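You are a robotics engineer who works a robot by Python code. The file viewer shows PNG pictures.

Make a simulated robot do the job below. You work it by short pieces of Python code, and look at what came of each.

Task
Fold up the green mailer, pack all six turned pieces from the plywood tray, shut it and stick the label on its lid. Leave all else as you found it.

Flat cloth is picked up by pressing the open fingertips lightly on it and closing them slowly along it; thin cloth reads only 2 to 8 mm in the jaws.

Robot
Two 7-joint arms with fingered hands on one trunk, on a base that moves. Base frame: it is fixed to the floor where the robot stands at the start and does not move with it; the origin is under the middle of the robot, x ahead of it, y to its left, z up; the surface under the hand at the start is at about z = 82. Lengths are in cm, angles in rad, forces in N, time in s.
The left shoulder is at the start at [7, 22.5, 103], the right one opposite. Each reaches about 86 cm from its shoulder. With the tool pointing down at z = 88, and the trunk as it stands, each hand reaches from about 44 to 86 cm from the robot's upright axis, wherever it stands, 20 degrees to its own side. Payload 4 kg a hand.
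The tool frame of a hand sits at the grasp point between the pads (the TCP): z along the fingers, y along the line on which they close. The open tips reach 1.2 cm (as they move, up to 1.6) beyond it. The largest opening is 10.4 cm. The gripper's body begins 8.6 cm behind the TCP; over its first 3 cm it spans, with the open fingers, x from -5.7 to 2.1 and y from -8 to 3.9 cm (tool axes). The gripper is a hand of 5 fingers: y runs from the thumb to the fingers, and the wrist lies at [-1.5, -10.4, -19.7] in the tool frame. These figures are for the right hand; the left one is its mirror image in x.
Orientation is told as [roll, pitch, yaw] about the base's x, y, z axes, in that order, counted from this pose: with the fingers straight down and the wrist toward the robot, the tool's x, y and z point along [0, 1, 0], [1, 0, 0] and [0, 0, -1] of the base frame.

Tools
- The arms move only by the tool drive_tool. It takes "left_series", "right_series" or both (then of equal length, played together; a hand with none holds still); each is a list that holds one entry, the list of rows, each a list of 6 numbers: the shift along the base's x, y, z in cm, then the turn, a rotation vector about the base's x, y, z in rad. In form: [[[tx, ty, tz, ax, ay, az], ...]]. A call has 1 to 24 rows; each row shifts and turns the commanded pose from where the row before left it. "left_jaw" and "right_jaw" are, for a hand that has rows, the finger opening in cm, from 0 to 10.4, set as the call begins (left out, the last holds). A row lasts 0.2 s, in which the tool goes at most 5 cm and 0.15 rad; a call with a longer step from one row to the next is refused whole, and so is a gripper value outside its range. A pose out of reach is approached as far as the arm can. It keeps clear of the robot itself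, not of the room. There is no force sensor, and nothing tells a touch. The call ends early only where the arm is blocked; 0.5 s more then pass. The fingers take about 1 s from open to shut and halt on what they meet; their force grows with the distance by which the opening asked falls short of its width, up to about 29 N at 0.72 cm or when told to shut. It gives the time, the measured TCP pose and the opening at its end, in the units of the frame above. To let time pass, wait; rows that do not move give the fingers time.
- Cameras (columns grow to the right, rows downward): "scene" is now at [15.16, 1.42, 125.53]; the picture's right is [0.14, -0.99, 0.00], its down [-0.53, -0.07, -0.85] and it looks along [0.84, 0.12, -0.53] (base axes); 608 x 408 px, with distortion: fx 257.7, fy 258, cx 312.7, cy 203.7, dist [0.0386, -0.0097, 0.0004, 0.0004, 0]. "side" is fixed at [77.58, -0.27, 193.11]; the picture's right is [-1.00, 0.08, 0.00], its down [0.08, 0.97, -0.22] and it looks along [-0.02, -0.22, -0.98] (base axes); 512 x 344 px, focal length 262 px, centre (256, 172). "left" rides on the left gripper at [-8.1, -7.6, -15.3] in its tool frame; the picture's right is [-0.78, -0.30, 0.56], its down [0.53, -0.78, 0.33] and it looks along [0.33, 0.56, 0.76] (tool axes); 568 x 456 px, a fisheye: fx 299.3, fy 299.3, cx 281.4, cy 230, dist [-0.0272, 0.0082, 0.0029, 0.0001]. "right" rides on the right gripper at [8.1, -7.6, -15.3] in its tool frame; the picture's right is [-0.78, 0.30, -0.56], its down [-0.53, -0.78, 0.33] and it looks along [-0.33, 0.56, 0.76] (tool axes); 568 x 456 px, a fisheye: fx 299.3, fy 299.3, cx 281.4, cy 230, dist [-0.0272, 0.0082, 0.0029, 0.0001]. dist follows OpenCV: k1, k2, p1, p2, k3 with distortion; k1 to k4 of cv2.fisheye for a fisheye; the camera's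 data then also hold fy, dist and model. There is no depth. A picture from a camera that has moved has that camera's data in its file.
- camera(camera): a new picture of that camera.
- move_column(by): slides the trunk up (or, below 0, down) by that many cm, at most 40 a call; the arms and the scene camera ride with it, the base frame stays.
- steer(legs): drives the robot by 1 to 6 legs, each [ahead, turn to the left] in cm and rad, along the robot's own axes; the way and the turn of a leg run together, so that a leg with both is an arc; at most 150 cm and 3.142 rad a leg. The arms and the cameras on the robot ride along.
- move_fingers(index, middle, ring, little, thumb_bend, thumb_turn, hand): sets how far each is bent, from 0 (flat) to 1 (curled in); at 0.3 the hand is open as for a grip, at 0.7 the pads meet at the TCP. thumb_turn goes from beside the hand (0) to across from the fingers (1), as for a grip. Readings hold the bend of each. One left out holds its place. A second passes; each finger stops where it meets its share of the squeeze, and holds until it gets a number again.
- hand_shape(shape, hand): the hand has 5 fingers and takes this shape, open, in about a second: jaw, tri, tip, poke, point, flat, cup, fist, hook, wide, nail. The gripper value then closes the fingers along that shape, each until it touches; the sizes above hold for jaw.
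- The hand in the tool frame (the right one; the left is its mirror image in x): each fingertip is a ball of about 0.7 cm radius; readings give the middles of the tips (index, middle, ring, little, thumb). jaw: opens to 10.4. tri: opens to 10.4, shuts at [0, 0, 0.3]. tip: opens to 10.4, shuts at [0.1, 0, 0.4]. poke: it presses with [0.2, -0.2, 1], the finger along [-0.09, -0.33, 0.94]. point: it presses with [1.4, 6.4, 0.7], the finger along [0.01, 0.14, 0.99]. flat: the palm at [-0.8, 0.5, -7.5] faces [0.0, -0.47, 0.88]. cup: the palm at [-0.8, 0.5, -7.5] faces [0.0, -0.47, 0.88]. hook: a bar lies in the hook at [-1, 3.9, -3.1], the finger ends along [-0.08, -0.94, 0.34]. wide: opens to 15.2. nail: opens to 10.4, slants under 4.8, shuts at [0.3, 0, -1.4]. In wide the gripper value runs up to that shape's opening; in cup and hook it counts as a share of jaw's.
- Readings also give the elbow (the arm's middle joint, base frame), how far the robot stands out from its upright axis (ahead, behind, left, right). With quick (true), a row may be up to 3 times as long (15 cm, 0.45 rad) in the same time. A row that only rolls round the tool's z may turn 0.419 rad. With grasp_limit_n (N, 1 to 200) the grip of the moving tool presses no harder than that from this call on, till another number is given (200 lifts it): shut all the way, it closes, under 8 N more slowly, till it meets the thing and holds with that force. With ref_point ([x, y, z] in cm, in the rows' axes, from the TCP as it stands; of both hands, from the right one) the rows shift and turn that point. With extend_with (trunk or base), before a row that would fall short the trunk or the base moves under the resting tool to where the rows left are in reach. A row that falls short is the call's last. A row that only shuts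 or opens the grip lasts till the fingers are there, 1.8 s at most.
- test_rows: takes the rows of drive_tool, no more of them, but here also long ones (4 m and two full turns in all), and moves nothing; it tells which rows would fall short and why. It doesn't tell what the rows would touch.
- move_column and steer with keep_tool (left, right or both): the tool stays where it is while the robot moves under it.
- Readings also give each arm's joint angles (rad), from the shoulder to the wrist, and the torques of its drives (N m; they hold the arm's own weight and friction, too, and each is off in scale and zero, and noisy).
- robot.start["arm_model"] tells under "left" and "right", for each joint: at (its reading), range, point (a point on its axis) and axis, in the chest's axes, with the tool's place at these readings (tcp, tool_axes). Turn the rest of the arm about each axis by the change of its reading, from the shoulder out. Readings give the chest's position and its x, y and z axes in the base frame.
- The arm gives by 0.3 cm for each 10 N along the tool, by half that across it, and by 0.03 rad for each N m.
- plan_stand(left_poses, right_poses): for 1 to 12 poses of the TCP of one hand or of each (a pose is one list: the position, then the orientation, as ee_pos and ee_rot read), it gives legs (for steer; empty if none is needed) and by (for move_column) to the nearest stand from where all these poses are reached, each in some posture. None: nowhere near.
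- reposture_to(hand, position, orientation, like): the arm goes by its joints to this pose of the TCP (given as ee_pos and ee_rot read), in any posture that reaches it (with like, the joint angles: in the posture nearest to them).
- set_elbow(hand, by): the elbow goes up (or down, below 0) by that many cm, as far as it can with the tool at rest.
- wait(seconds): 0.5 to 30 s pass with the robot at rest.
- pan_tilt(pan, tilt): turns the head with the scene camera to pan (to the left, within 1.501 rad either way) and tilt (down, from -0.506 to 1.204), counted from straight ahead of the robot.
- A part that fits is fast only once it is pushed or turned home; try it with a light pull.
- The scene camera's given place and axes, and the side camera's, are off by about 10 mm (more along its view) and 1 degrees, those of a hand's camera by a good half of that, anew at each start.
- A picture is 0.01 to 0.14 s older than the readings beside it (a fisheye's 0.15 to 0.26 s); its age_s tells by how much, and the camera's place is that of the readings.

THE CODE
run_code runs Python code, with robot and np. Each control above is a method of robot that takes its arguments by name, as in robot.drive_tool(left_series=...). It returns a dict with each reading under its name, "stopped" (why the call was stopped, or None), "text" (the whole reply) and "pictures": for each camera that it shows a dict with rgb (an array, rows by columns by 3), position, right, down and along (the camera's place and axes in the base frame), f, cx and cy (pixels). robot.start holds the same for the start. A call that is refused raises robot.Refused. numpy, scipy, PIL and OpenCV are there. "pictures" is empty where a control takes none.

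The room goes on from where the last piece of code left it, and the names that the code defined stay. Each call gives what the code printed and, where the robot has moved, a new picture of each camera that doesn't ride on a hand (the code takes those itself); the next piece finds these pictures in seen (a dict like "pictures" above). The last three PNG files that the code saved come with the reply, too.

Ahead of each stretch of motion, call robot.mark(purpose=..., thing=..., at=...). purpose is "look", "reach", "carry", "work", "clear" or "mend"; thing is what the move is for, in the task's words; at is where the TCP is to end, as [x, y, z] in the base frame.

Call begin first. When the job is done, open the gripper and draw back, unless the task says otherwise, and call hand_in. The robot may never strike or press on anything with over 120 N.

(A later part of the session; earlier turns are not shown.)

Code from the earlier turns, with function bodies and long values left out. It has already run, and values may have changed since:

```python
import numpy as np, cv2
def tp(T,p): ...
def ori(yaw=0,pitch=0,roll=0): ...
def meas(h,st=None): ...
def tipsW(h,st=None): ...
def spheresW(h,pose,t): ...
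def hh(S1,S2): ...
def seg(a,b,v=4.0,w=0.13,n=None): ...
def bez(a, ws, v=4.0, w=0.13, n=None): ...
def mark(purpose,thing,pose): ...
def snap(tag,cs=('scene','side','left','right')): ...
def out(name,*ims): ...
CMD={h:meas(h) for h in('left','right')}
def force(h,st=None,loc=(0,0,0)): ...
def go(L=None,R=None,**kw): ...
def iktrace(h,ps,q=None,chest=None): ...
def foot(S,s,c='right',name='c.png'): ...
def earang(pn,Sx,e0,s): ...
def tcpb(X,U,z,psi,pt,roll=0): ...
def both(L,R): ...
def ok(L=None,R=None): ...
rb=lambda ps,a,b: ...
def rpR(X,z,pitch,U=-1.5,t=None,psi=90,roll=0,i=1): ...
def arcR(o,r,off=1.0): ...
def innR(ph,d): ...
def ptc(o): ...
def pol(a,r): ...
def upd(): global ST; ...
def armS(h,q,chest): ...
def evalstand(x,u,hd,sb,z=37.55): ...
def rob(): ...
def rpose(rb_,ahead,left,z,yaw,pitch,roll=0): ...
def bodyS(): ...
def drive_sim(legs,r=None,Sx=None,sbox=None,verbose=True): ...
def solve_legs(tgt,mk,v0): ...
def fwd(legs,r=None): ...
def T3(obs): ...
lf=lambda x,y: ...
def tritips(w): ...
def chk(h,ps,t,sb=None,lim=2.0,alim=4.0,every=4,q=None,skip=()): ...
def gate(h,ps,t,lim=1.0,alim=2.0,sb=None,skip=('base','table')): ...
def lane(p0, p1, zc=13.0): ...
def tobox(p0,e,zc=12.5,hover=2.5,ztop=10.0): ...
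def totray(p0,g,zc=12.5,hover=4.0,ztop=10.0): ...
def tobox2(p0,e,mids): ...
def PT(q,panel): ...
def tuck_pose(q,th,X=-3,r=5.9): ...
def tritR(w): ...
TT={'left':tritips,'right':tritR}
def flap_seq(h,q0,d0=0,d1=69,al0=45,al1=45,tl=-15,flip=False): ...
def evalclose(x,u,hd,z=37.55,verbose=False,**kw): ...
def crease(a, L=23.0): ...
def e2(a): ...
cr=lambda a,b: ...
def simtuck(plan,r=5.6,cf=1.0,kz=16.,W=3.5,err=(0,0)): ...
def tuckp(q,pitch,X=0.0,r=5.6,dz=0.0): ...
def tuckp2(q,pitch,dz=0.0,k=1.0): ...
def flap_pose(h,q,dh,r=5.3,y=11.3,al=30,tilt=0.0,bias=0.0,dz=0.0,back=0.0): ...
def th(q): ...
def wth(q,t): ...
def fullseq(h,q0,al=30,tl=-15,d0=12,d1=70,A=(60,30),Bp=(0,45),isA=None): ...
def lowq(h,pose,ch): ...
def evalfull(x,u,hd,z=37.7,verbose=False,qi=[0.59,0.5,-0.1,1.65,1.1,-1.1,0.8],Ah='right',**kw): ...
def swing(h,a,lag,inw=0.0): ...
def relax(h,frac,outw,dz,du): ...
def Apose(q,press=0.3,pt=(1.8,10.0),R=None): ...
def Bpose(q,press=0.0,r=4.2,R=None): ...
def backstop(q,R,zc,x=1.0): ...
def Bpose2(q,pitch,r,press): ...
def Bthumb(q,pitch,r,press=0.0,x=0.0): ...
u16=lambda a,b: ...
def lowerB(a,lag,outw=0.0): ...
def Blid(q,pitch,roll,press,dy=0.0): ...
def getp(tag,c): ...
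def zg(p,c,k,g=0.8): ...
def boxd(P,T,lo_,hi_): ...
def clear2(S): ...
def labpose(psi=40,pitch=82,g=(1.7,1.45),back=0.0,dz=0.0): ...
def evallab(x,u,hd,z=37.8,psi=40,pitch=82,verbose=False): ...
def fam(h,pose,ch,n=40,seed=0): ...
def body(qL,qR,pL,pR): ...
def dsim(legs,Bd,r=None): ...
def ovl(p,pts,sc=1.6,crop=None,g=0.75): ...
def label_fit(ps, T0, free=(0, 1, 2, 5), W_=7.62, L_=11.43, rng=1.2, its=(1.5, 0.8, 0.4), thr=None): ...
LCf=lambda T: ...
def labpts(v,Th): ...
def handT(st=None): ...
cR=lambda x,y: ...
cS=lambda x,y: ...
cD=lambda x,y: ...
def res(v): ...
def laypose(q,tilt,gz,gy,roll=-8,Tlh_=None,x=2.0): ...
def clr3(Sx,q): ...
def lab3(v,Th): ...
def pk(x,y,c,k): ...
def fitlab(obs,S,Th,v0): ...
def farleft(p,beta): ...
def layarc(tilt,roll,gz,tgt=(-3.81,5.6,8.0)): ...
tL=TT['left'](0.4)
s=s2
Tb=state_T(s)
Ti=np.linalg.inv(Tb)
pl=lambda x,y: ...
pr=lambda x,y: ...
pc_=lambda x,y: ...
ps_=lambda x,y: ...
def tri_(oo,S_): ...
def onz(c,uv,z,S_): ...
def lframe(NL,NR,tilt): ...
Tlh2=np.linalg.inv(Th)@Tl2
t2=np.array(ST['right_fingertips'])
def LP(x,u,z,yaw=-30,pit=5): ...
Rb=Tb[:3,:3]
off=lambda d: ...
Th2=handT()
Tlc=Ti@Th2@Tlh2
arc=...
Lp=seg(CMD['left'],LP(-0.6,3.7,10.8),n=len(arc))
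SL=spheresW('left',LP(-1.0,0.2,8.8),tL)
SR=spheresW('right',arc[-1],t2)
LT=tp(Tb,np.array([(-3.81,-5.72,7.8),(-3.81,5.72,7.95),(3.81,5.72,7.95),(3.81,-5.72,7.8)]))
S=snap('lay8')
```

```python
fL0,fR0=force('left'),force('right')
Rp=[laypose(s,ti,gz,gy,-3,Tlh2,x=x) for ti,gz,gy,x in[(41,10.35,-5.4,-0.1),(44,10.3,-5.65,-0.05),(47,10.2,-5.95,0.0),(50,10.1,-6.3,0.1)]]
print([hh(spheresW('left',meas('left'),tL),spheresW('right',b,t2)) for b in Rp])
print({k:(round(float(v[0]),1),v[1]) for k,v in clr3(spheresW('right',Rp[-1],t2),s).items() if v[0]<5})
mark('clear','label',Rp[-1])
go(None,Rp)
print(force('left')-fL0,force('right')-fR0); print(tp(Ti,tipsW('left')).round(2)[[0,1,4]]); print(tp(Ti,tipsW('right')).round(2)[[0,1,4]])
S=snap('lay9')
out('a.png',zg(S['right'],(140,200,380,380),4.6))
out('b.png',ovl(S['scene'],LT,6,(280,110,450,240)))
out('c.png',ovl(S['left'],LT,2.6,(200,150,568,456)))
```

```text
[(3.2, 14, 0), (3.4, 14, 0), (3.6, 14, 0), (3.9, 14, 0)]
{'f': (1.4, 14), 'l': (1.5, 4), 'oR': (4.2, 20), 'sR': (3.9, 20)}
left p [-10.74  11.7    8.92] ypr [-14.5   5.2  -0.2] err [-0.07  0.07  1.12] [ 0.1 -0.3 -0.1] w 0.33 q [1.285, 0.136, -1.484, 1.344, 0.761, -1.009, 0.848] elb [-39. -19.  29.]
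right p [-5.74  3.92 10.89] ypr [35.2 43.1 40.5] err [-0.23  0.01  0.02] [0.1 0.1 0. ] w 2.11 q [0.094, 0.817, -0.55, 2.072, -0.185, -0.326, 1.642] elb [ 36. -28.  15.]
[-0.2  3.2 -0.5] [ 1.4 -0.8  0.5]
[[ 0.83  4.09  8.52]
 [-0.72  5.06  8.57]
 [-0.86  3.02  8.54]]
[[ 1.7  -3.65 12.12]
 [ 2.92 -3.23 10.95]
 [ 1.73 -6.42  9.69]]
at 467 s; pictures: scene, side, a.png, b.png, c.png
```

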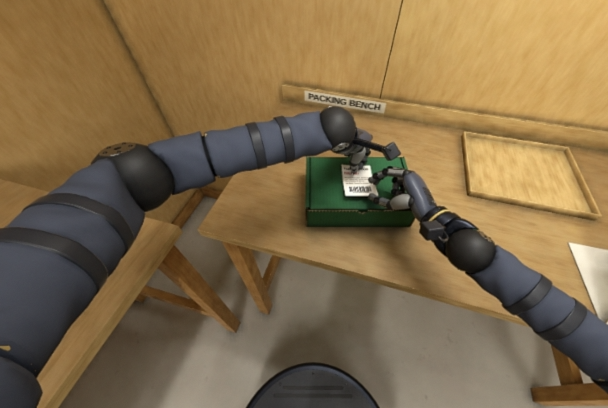

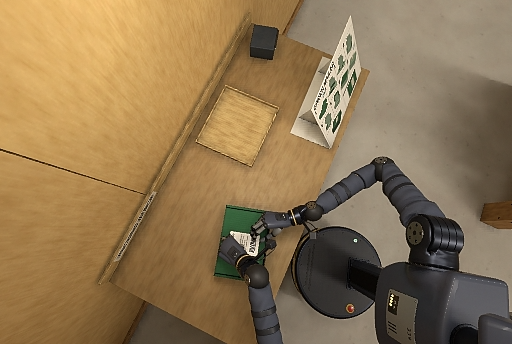

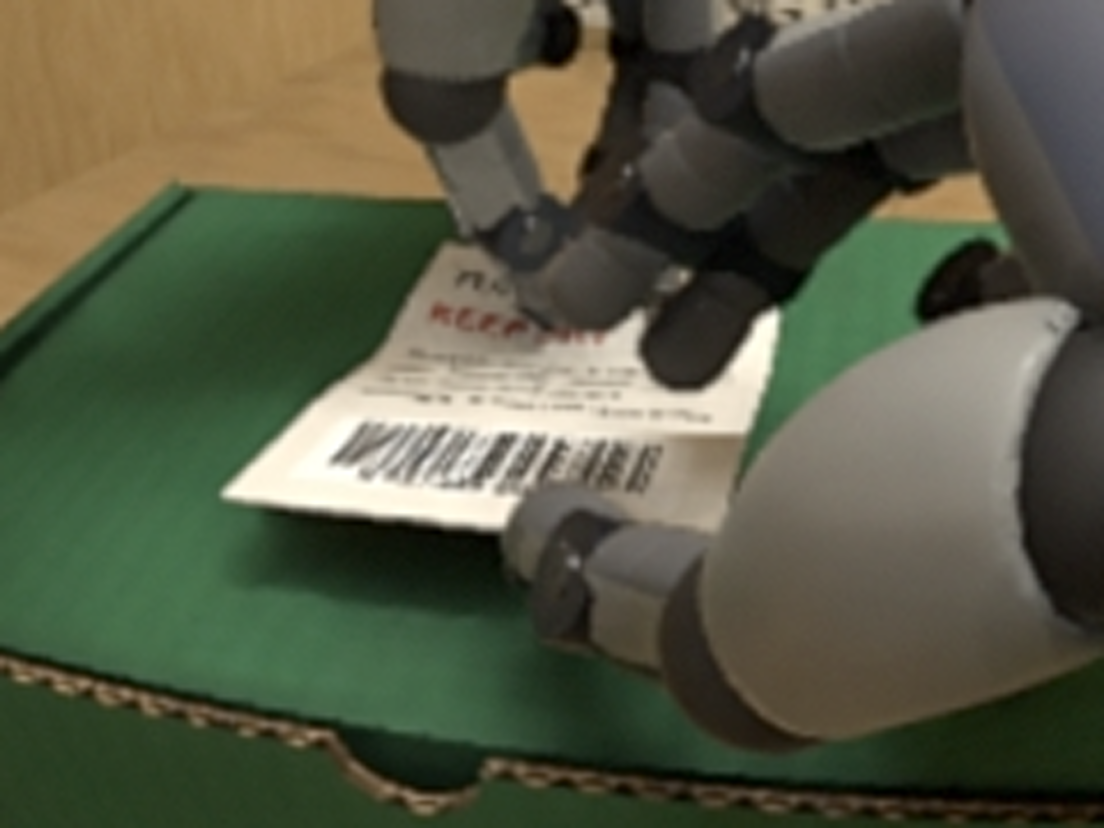

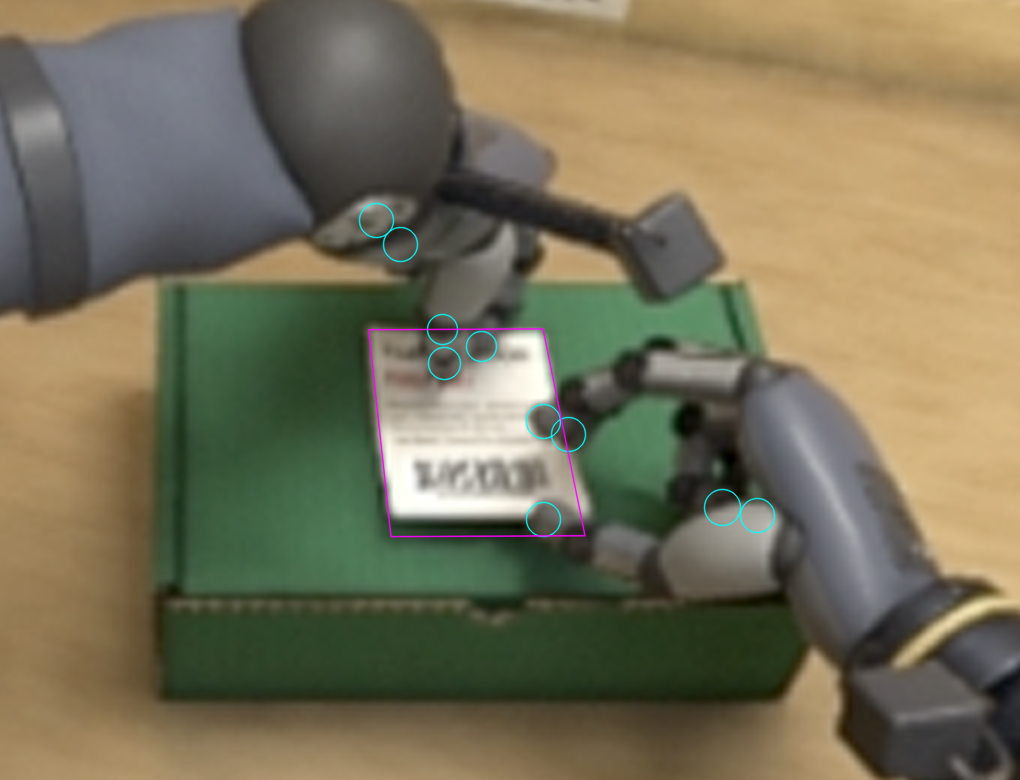

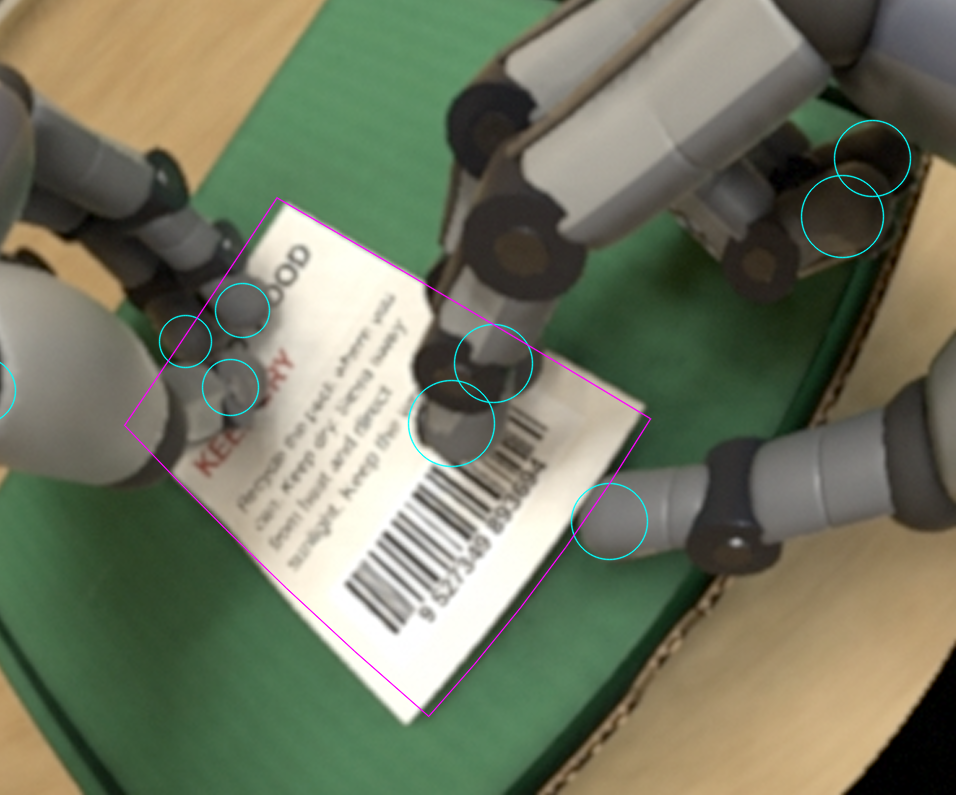

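```python
p=CMD['right']; off=lambda d:(p[0]+Rb@np.array(d,float),p[1])
Rp=[off(d) for d in[(0.05,-0.4,0.0),(0.15,-0.9,0.05),(0.3,-1.5,0.2)]]
for q in Rp: print({k:(round(float(v[0]),1),v[1]) for k,v in clr3(spheresW('right',q,t2),s).items() if v[0]<3})
mark('clear','label',Rp[-1])
go(None,Rp)
print(force('left')-fL0,force('right')-fR0); print(tp(Ti,tipsW('right')).round(2)[[0,1,4]])
S=snap('lay10')
out('a.png',zg(S['right'],(140,200,380,380),4.6))
out('b.png',ovl(S['scene'],LT,6,(280,110,450,240)))
out('c.png',ovl(S['left'],LT,2.6,(200,150,568,456)))
```

```text
{'f': (1.4, 14), 'l': (1.5, 4)}
{'f': (1.3, 14), 'l': (1.6, 4)}
{'f': (1.3, 4), 'l': (1.7, 4)}
left p [-10.61  11.75   9.04] ypr [-14.5   5.2  -0.2] err [0.06 0.12 1.24] [ 0.1 -0.3 -0.1] w 0.66 q [1.285, 0.136, -1.485, 1.342, 0.759, -1.007, 0.848] elb [-39. -19.  29.]
right p [-4.88  2.68 11.13] ypr [35.2 43.1 40.5] err [-0.07  0.13  0.06] [0.1 0.1 0. ] w 2.11 q [0.035, 0.831, -0.511, 2.117, -0.199, -0.33, 1.648] elb [ 37. -29.  15.]
[ 0.1  4.7 -1.7] [0.3 0.4 1. ]
[[ 2.19 -5.08 12.36]
 [ 3.41 -4.66 11.19]
 [ 2.22 -7.85  9.93]]
at 468 s; pictures: scene, side, a.png, b.png, c.png
```

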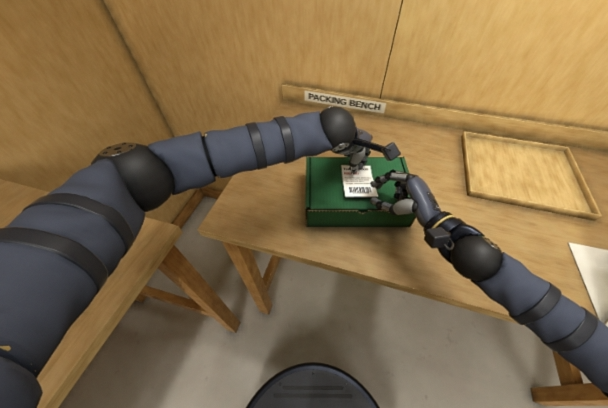

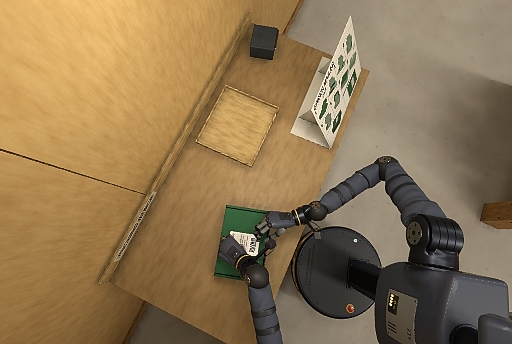

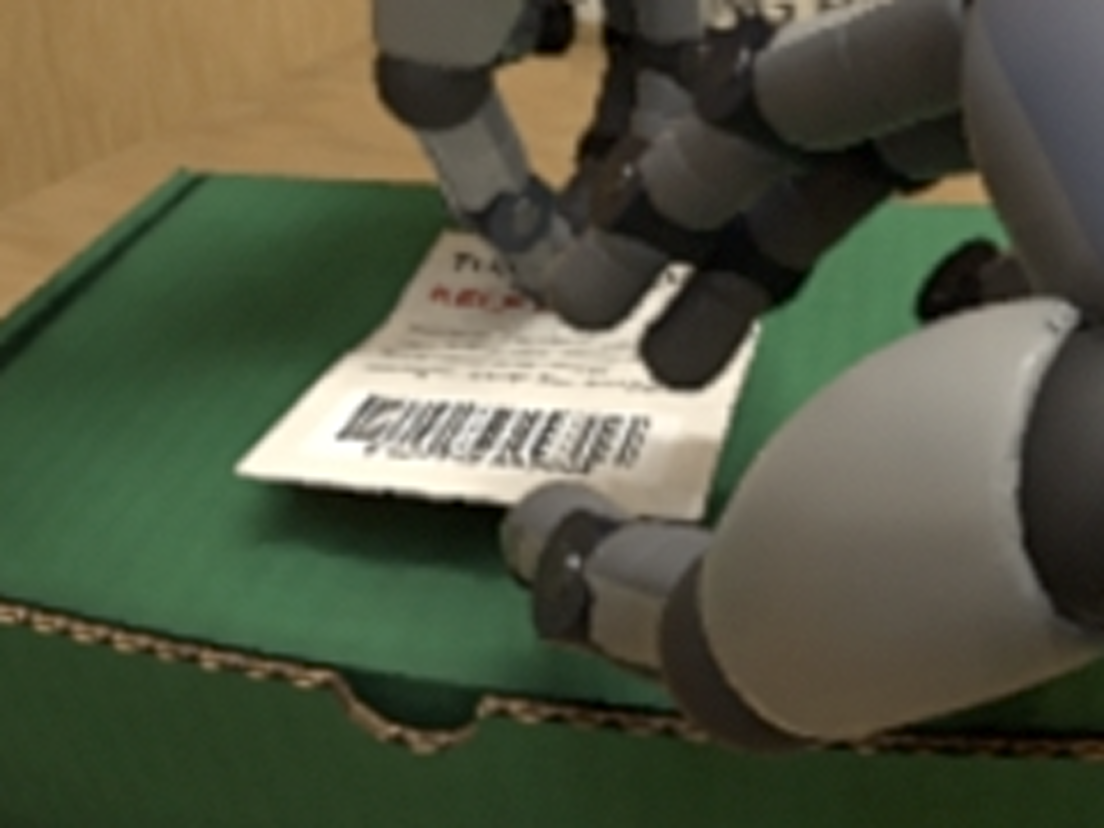

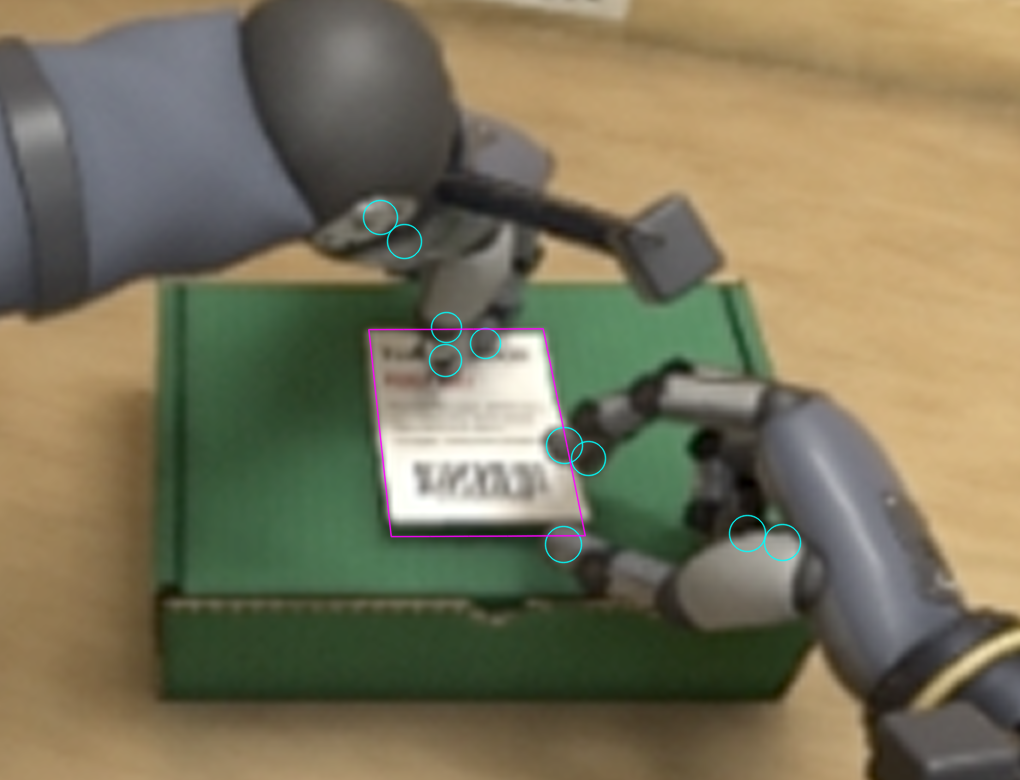

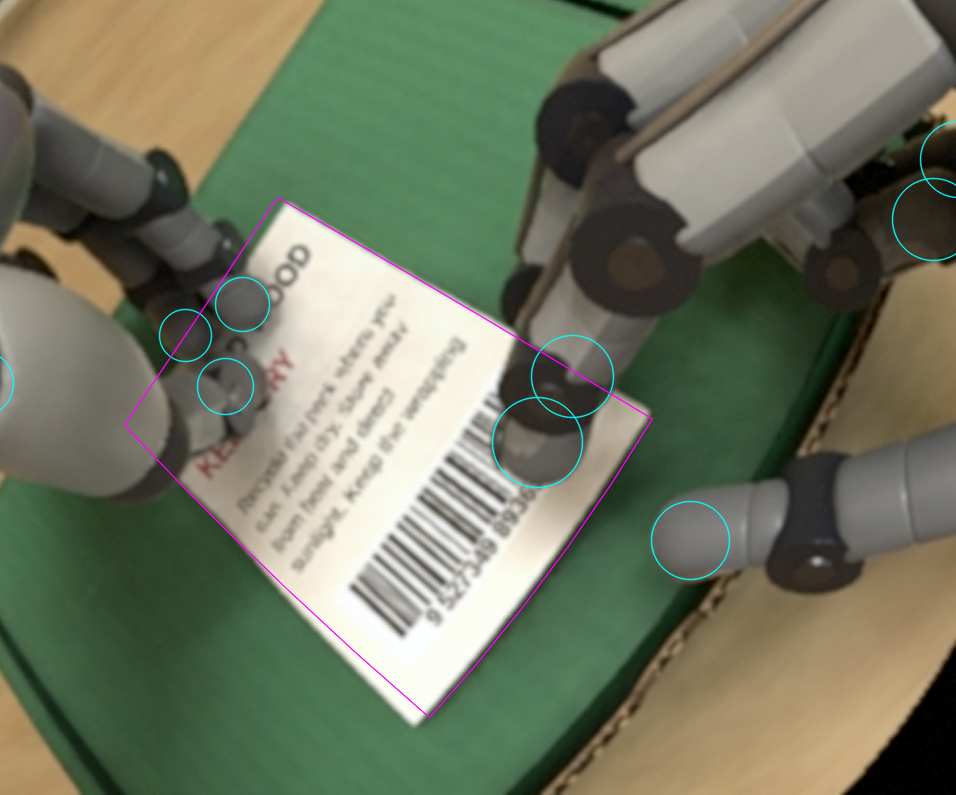

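```python
tR=TT['right'](0.4)
way=[(-0.4,3.7),(-0.4,-4.5),(-2.9,-4.5),(-2.9,3.9),(2.15,3.9),(2.15,-5.6)]
SLs=[spheresW('left',LP(x,u,9.0),tL) for (x0,u0),(x1,u1) in zip(way,way[1:]) for x,u in np.linspace((x0,u0),(x1,u1),4)]
def holdpose(R,x,u):
    p=(tp(Tb,[x,u,12.]),R); Sx=spheresW('right',p,tR); Pb=tp(Ti,Sx[:,:3]); m=Sx[:,4]<5
    dz=(Pb[m,2]-Sx[m,3]).min()-7.8; return (p[0]-[0,0,dz],R)
for ypr in[(35,43,40),(45,35,35),(50,30,30),(60,30,25),(60,25,30),(70,30,20),(45,25,35)]:
  for x,u in[(9.5,-4.5),(9.5,-1)]:
    p=holdpose(ori(*ypr),x,u); SR=spheresW('right',p,tR); Q,E,El=iktrace('right',seg(CMD['right'],p))
    Pb=tp(Ti,SR[:,:3]); low={int(t):round(float((Pb[SR[:,4]==t,2]-SR[SR[:,4]==t,3]).min()-7.8),1) for t in(0,1,4,14,11,20)}
    print(ypr,(x,u),'hh',min(hh(a,SR) for a in SLs),low,Q[-1].round(2),E.max().round(2),El[-1].round(0))
```

```text
(35, 43, 40) (9.5, -4.5) hh (4.0, 10, 0) {0: 1.5, 1: 0.4, 4: -0.0, 14: 0.2, 11: 1.3, 20: 2.0} [ 0.    0.92 -0.42  1.96 -0.17 -0.11  1.7 ] 0.0 [ 39. -30.  17.]
(35, 43, 40) (9.5, -1) hh (4.1, 10, 0) {0: 1.5, 1: 0.4, 4: -0.0, 14: 0.2, 11: 1.3, 20: 2.0} [ 0.17  0.91 -0.54  1.85 -0.11 -0.1   1.68] 0.0 [ 38. -27.  17.]
(45, 35, 35) (9.5, -4.5) hh (3.7, 10, 0) {0: 1.3, 1: 0.3, 4: 0.0, 14: 0.3, 11: 1.4, 20: 3.6} [ 0.55  1.18 -1.02  1.85  0.06  0.08  1.67] 0.0 [ 42. -22.  27.]
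(45, 35, 35) (9.5, -1) hh (3.8, 10, 0) {0: 1.3, 1: 0.3, 4: 0.0, 14: 0.3, 11: 1.4, 20: 3.6} [ 0.75  1.13 -1.2   1.74  0.11  0.12  1.66] 0.0 [ 40. -20.  27.]
(50, 30, 30) (9.5, -4.5) hh (3.6, 10, 0) {0: 1.2, 1: 0.3, 4: 0.0, 14: 0.4, 11: 1.4, 20: 4.5} [ 1.08  1.22 -1.58  1.81  0.08  0.17  1.69] 0.0 [ 41. -19.  32.]
(50, 30, 30) (9.5, -1) hh (3.6, 10, 0) {0: 1.2, 1: 0.3, 4: 0.0, 14: 0.4, 11: 1.4, 20: 4.5} [ 1.19  1.13 -1.68  1.68  0.12  0.22  1.7 ] 0.0 [ 39. -16.  32.]
(60, 30, 25) (9.5, -4.5) hh (3.4, 10, 0) {0: 1.1, 1: 0.4, 4: -0.0, 14: 0.4, 11: 1.5, 20: 5.2} [ 1.2   1.18 -1.69  1.71 -0.11  0.35  1.78] 0.0 [ 40. -18.  33.]
(60, 30, 25) (9.5, -1) hh (3.5, 10, 0) {0: 1.1, 1: 0.4, 4: -0.0, 14: 0.4, 11: 1.5, 20: 5.2} [ 1.27  1.09 -1.74  1.58 -0.06  0.4   1.78] 0.0 [ 38. -15.  33.]
(60, 25, 30) (9.5, -4.5) hh (3.4, 10, 0) {0: 1.0, 1: 0.2, 4: 0.0, 14: 0.5, 11: 1.2, 20: 4.6} [ 1.4   1.13 -1.92  1.65 -0.07  0.44  1.89] 0.0 [ 39. -16.  35.]
(60, 25, 30) (9.5, -1) hh (3.5, 10, 0) {0: 1.0, 1: 0.2, 4: 0.0, 14: 0.5, 11: 1.2, 20: 4.6} [ 1.43  1.03 -1.94  1.5  -0.02  0.5   1.88] 0.0 [ 37. -13.  35.]
(70, 30, 20) (9.5, -4.5) hh (3.3, 10, 0) {0: 1.1, 1: 0.5, 4: 0.0, 14: 0.5, 11: 1.7, 20: 5.9} [ 1.18  1.13 -1.62  1.62 -0.28  0.54  1.81] 0.0 [ 39. -17.  32.]
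(70, 30, 20) (9.5, -1) hh (3.4, 10, 0) {0: 1.1, 1: 0.5, 4: 0.0, 14: 0.5, 11: 1.7, 20: 5.9} [ 1.24  1.04 -1.67  1.47 -0.23  0.59  1.8 ] 0.0 [ 37. -14.  32.]
(45, 25, 35) (9.5, -4.5) hh (3.6, 10, 0) {0: 1.1, 1: 0.1, 4: 0.0, 14: 0.5, 11: 1.1, 20: 3.9} [ 1.29  1.2  -1.82  1.8   0.24  0.16  1.7 ] 0.0 [ 41. -18.  34.]
(45, 25, 35) (9.5, -1) hh (3.7, 10, 0) {0: 1.1, 1: 0.1, 4: 0.0, 14: 0.5, 11: 1.1, 20: 3.9} [ 1.36  1.11 -1.89  1.68  0.27  0.21  1.72] 0.0 [ 39. -15.  34.]
at 468 s; pictures: none, as the robot has not moved
```

```python
ph=holdpose(ori(33,36,42),8.8,-4.5); SR=spheresW('right',ph,tR); Pb=tp(Ti,SR[:,:3])
print({int(t):round(float((Pb[SR[:,4]==t,2]-SR[SR[:,4]==t,3]).min()-7.8),1) for t in(0,1,4,14,11,20)}, min(hh(a,SR) for a in SLs), Pb[SR[:,4]<5].round(1).tolist())
print({k:(round(float(v[0]),1),v[1]) for k,v in clr3(SR,s).items() if v[0]<5})
p=CMD['right']; upz=lambda p,z:(p[0]+[0,0,z],p[1])
Rp=bez(p,[(p[0]+Rb@[4,0,1.5],p[1]),upz(ph,2.5),upz(ph,0.5)],n=6)+[upz(ph,-0.3),upz(ph,-0.9)]
for q in Rp[:6]: print({k:(round(float(v[0]),1),v[1]) for k,v in clr3(spheresW('right',q,t2),s).items() if v[0]<3})
fR0=force('right')
mark('reach','green mailer',ph)
go(None,Rp,rj=0.4,grasp_limit_n=200)
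print(force('left'),force('right')-fR0); print(tp(Ti,tipsW('right')).round(2)[[0,1,4]])
S=snap('lay11')
out('a.png',zg(S['right'],(60,200,380,400),3.4))
out('b.png',ovl(S['scene'],LT,6,(280,110,450,240)))
out('c.png',ovl(S['left'],LT,2.6,(200,150,568,456)))
```

```text
{0: 1.3, 1: 0.2, 4: 0.0, 14: 0.3, 11: 1.1, 20: 2.6} (3.3, 10, 0) [[8.1, -3.6, 9.8], [9.3, -3.2, 8.7], [14.3, -6.8, 10.4], [15.4, -6.9, 10.1], [8.5, -5.3, 8.5]]
{'f': (1.1, 14), 'l': (0.4, 4), 'oR': (1.0, 13), 'sR': (0.9, 13)}
{'f': (1.7, 4), 'l': (2.1, 4)}
{'f': (2.0, 4), 'l': (2.4, 4)}
{'f': (2.3, 14), 'l': (2.5, 4)}
{'f': (2.2, 14), 'l': (2.2, 4), 'sR': (2.9, 13)}
{'f': (1.7, 14), 'l': (1.5, 4), 'oR': (2.4, 13), 'sR': (2.3, 13)}
{'f': (0.8, 14), 'l': (0.4, 4), 'oR': (1.4, 13), 'sR': (1.3, 13)}
left p [-10.61  11.75   9.09] ypr [-14.3   5.3  -0.2] err [0.06 0.12 1.29] [ 0.3 -0.2  0. ] w 0.5 q [1.285, 0.136, -1.485, 1.34, 0.757, -1.005, 0.848] elb [-39. -19.  29.]
right p [0.34 6.21 8.7 ] ypr [33.5 36.6 42. ] err [-0.06 -0.    0.47] [0.4 0.2 0.1] w 0.4 q [0.138, 1.016, -0.583, 1.951, -0.002, -0.136, 1.679] elb [ 40. -27.  20.]
[-1.5  2.3 14.9] [-0.5  0.3  7. ]
[[ 8.   -3.73  9.31]
 [ 9.2  -3.26  8.32]
 [ 8.37 -5.03  8.43]]
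at 470 s; pictures: scene, side, a.png, b.png, c.png
```

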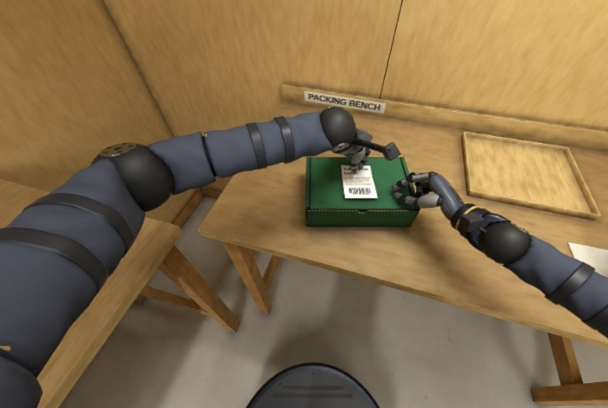

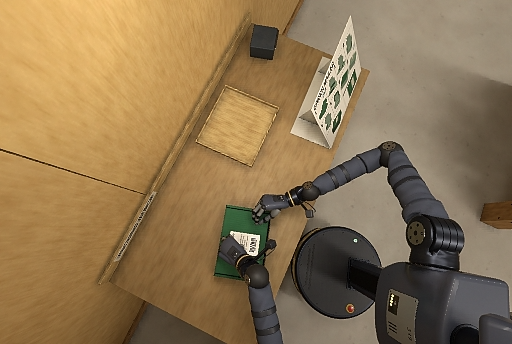

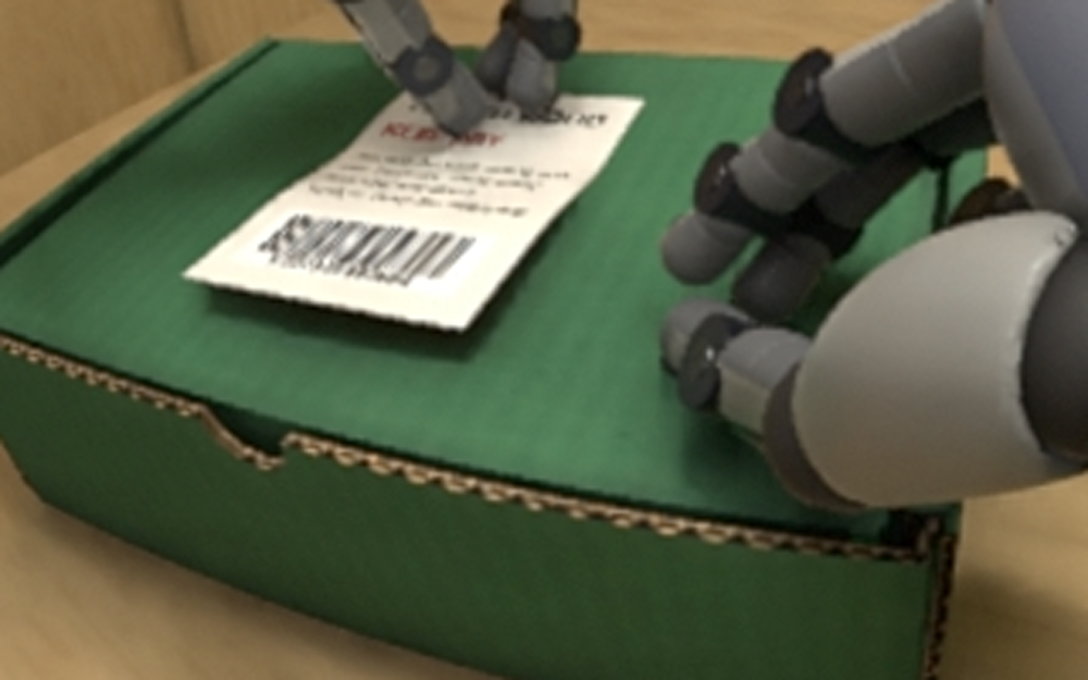

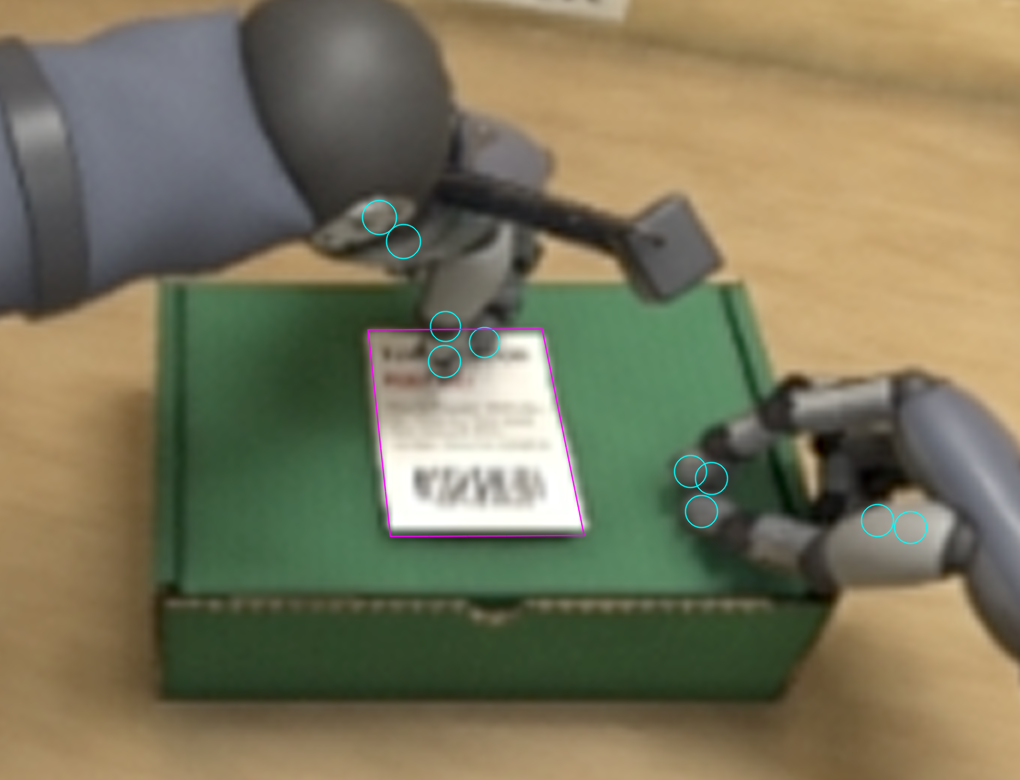

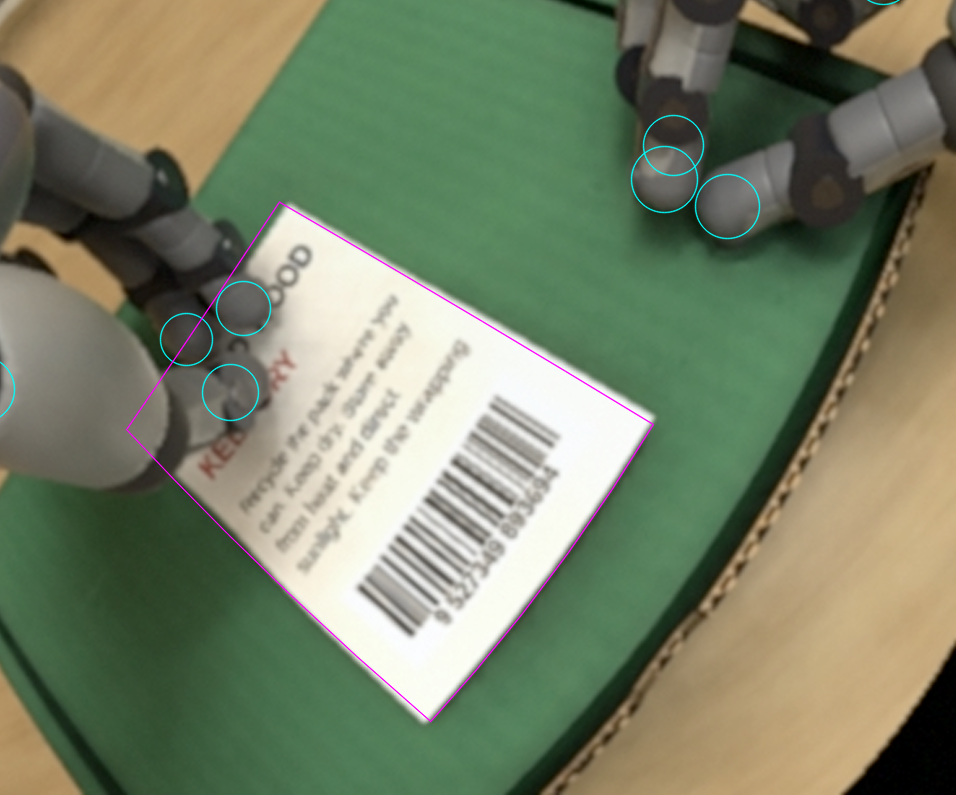

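```python
zs=lambda u:8.12-0.018*(3.7-u)
Lp=[LP(-0.4,u,zs(u)) for u in(3.5,3.0,2.3,1.5,0.7)]
Rp=[upz(ph,z) for z in(-1.1,-1.3,-1.3,-1.3,-1.3)]
mark('work','label',Lp[-1])
go(Lp,Rp)
print(force('left'),force('right')-fR0); print(tp(Ti,tipsW('left')).round(2)[[0,1,4]])
S=snap('lay12')
out('a.png',zg(S['right'],(60,200,380,400),3.4))
out('b.png',ovl(S['scene'],LT,6,(280,110,450,240)))
out('c.png',ovl(S['left'],LT,2.6,(200,150,568,456)))
```

```text
left p [-9.96  8.88  9.04] ypr [-14.3   5.4  -0.2] err [-0.1   0.13  0.97] [ 0.3 -0.3  0. ] w 0.38 q [1.264, 0.169, -1.489, 1.475, 0.698, -1.072, 0.934] elb [-40. -20.  28.]
right p [0.27 6.12 8.73] ypr [34.  37.1 42.1] err [-0.13 -0.09  0.9 ] [0.6 0.6 0.3] w 0.41 q [0.136, 1.012, -0.578, 1.946, -0.003, -0.126, 1.677] elb [ 41. -27.  20.]
[0.8 3.9 9.5] [-0.1 -1.1 14.9]
[[ 0.82  1.17  8.65]
 [-0.73  2.13  8.7 ]
 [-0.81  0.06  8.64]]
at 472 s; pictures: scene, side, a.png, b.png, c.png
```

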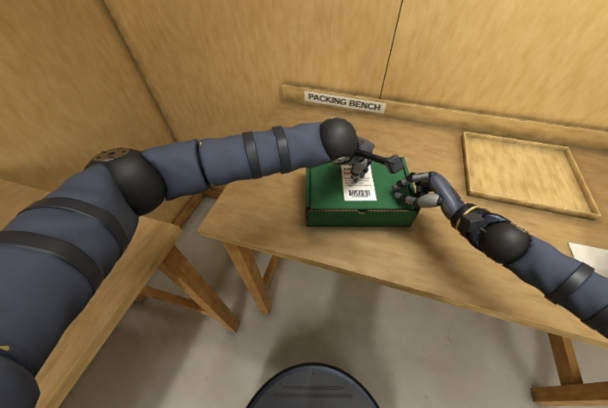

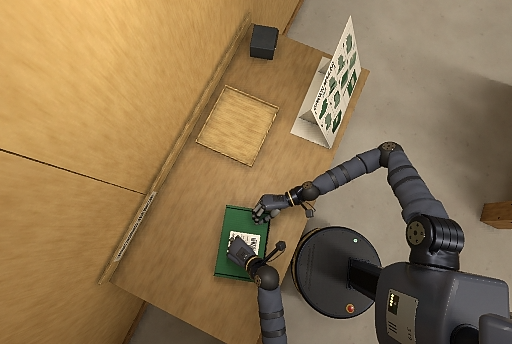

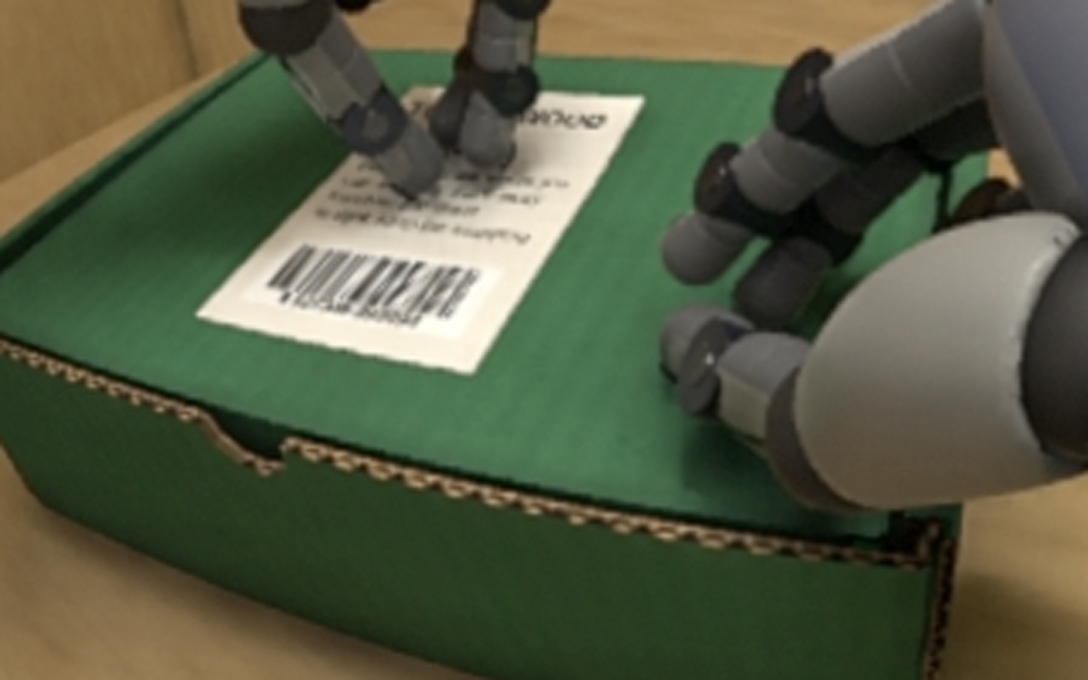

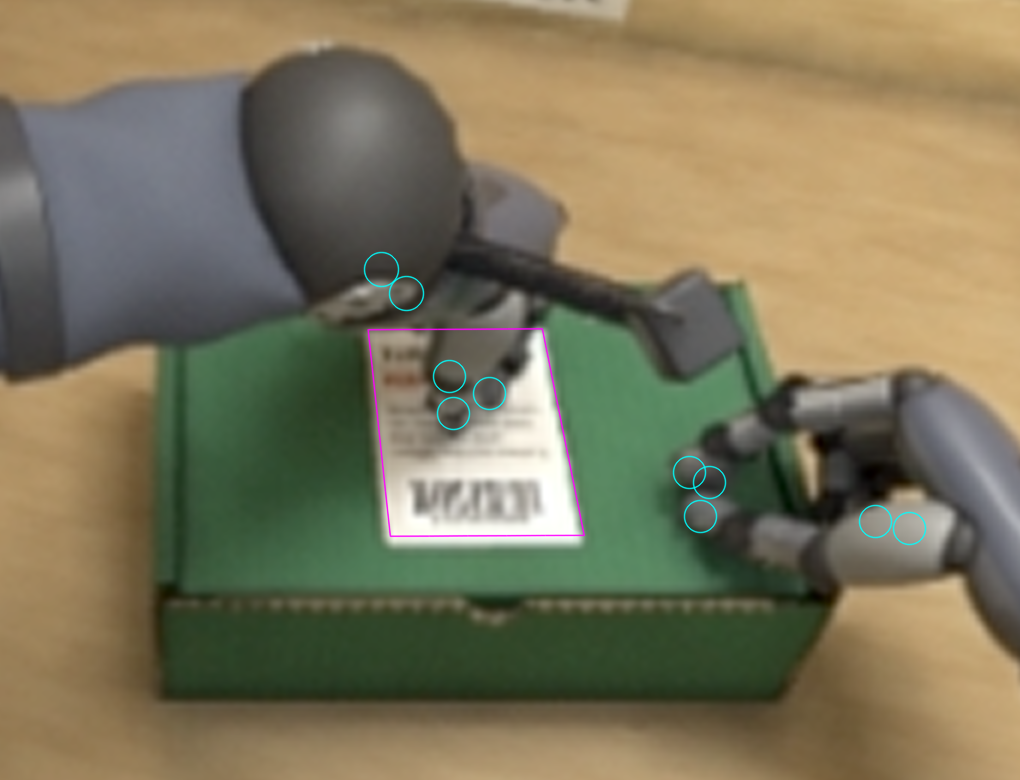

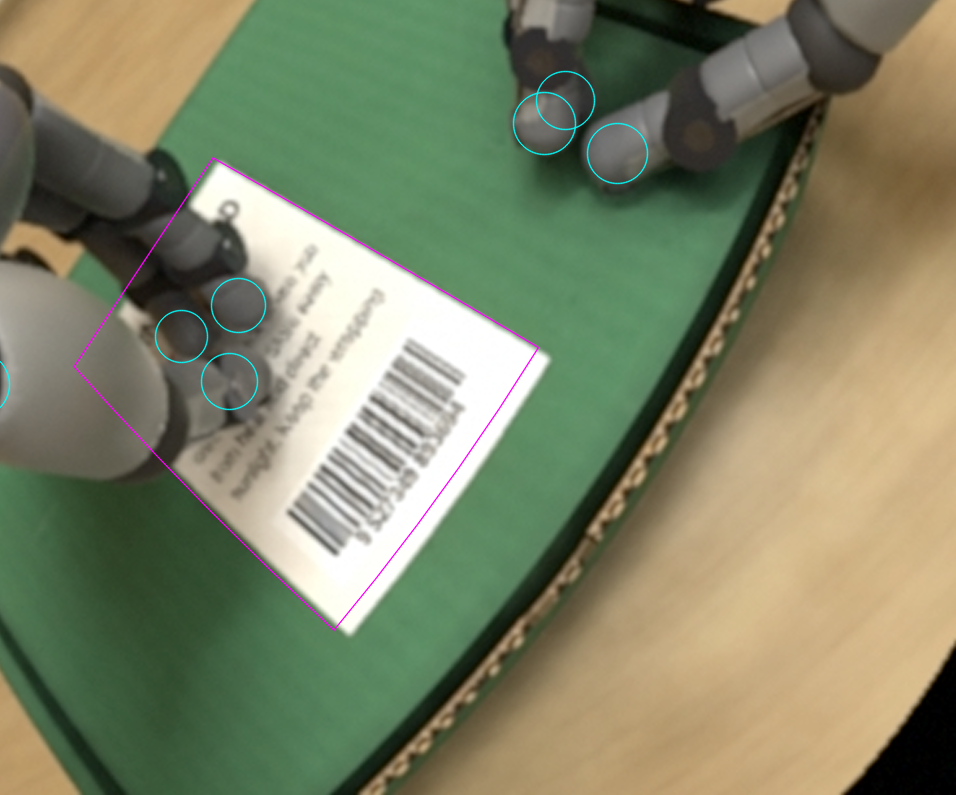

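```python
zs=lambda u:7.98-0.018*(3.7-u)
def lane(ws,step=1.1):
    o=[]
    for a,b in zip(ws,ws[1:]):
        a=np.array(a,float);b=np.array(b,float); n=max(1,int(round(np.linalg.norm(b-a)/step)))
        o+=[LP(*(a+(b-a)*k/n),zs((a+(b-a)*k/n)[1])) for k in range(1,n+1)]
    return o
Lp=lane([(-0.4,0.7),(-0.4,-4.2),(-0.9,-4.85),(-2.3,-4.85),(-2.8,-4.3),(-2.8,3.3),(-2.5,3.85)])
print(len(Lp))
mark('work','label',Lp[-1])
go(Lp,None)
print(force('left'),force('right')-fR0); print(tp(Ti,tipsW('left')).round(2)[[0,1,4]])
S=snap('lay13')
out('a.png',zg(S['right'],(60,200,380,400),3.4))
out('b.png',ovl(S['scene'],LT,6,(280,110,450,240)))
out('c.png',ovl(S['left'],LT,2.6,(200,150,568,456)))
```

```text
15
left p [-12.69  10.96   9.05] ypr [-14.3   4.9  -0.3] err [ 0.04 -0.26  1.07] [-0.1 -0.3  0. ] w 0.54 q [1.288, 0.197, -1.485, 1.401, 0.777, -1.009, 0.843] elb [-41. -20.  29.]
right p [0.05 6.19 9.05] ypr [34.  37.2 42.3] err [-0.35 -0.02  1.22] [0.6 0.7 0.2] w 0.75 q [0.14, 1.012, -0.579, 1.95, 0.0, -0.131, 1.679] elb [ 41. -27.  20.]
[-1.4 -6.6 13. ] [-4.9  4.  14.4]
[[-1.25  3.9   8.65]
 [-2.8   4.86  8.7 ]
 [-3.25  2.82  8.64]]
at 475 s; pictures: scene, side, a.png, b.png, c.png
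```

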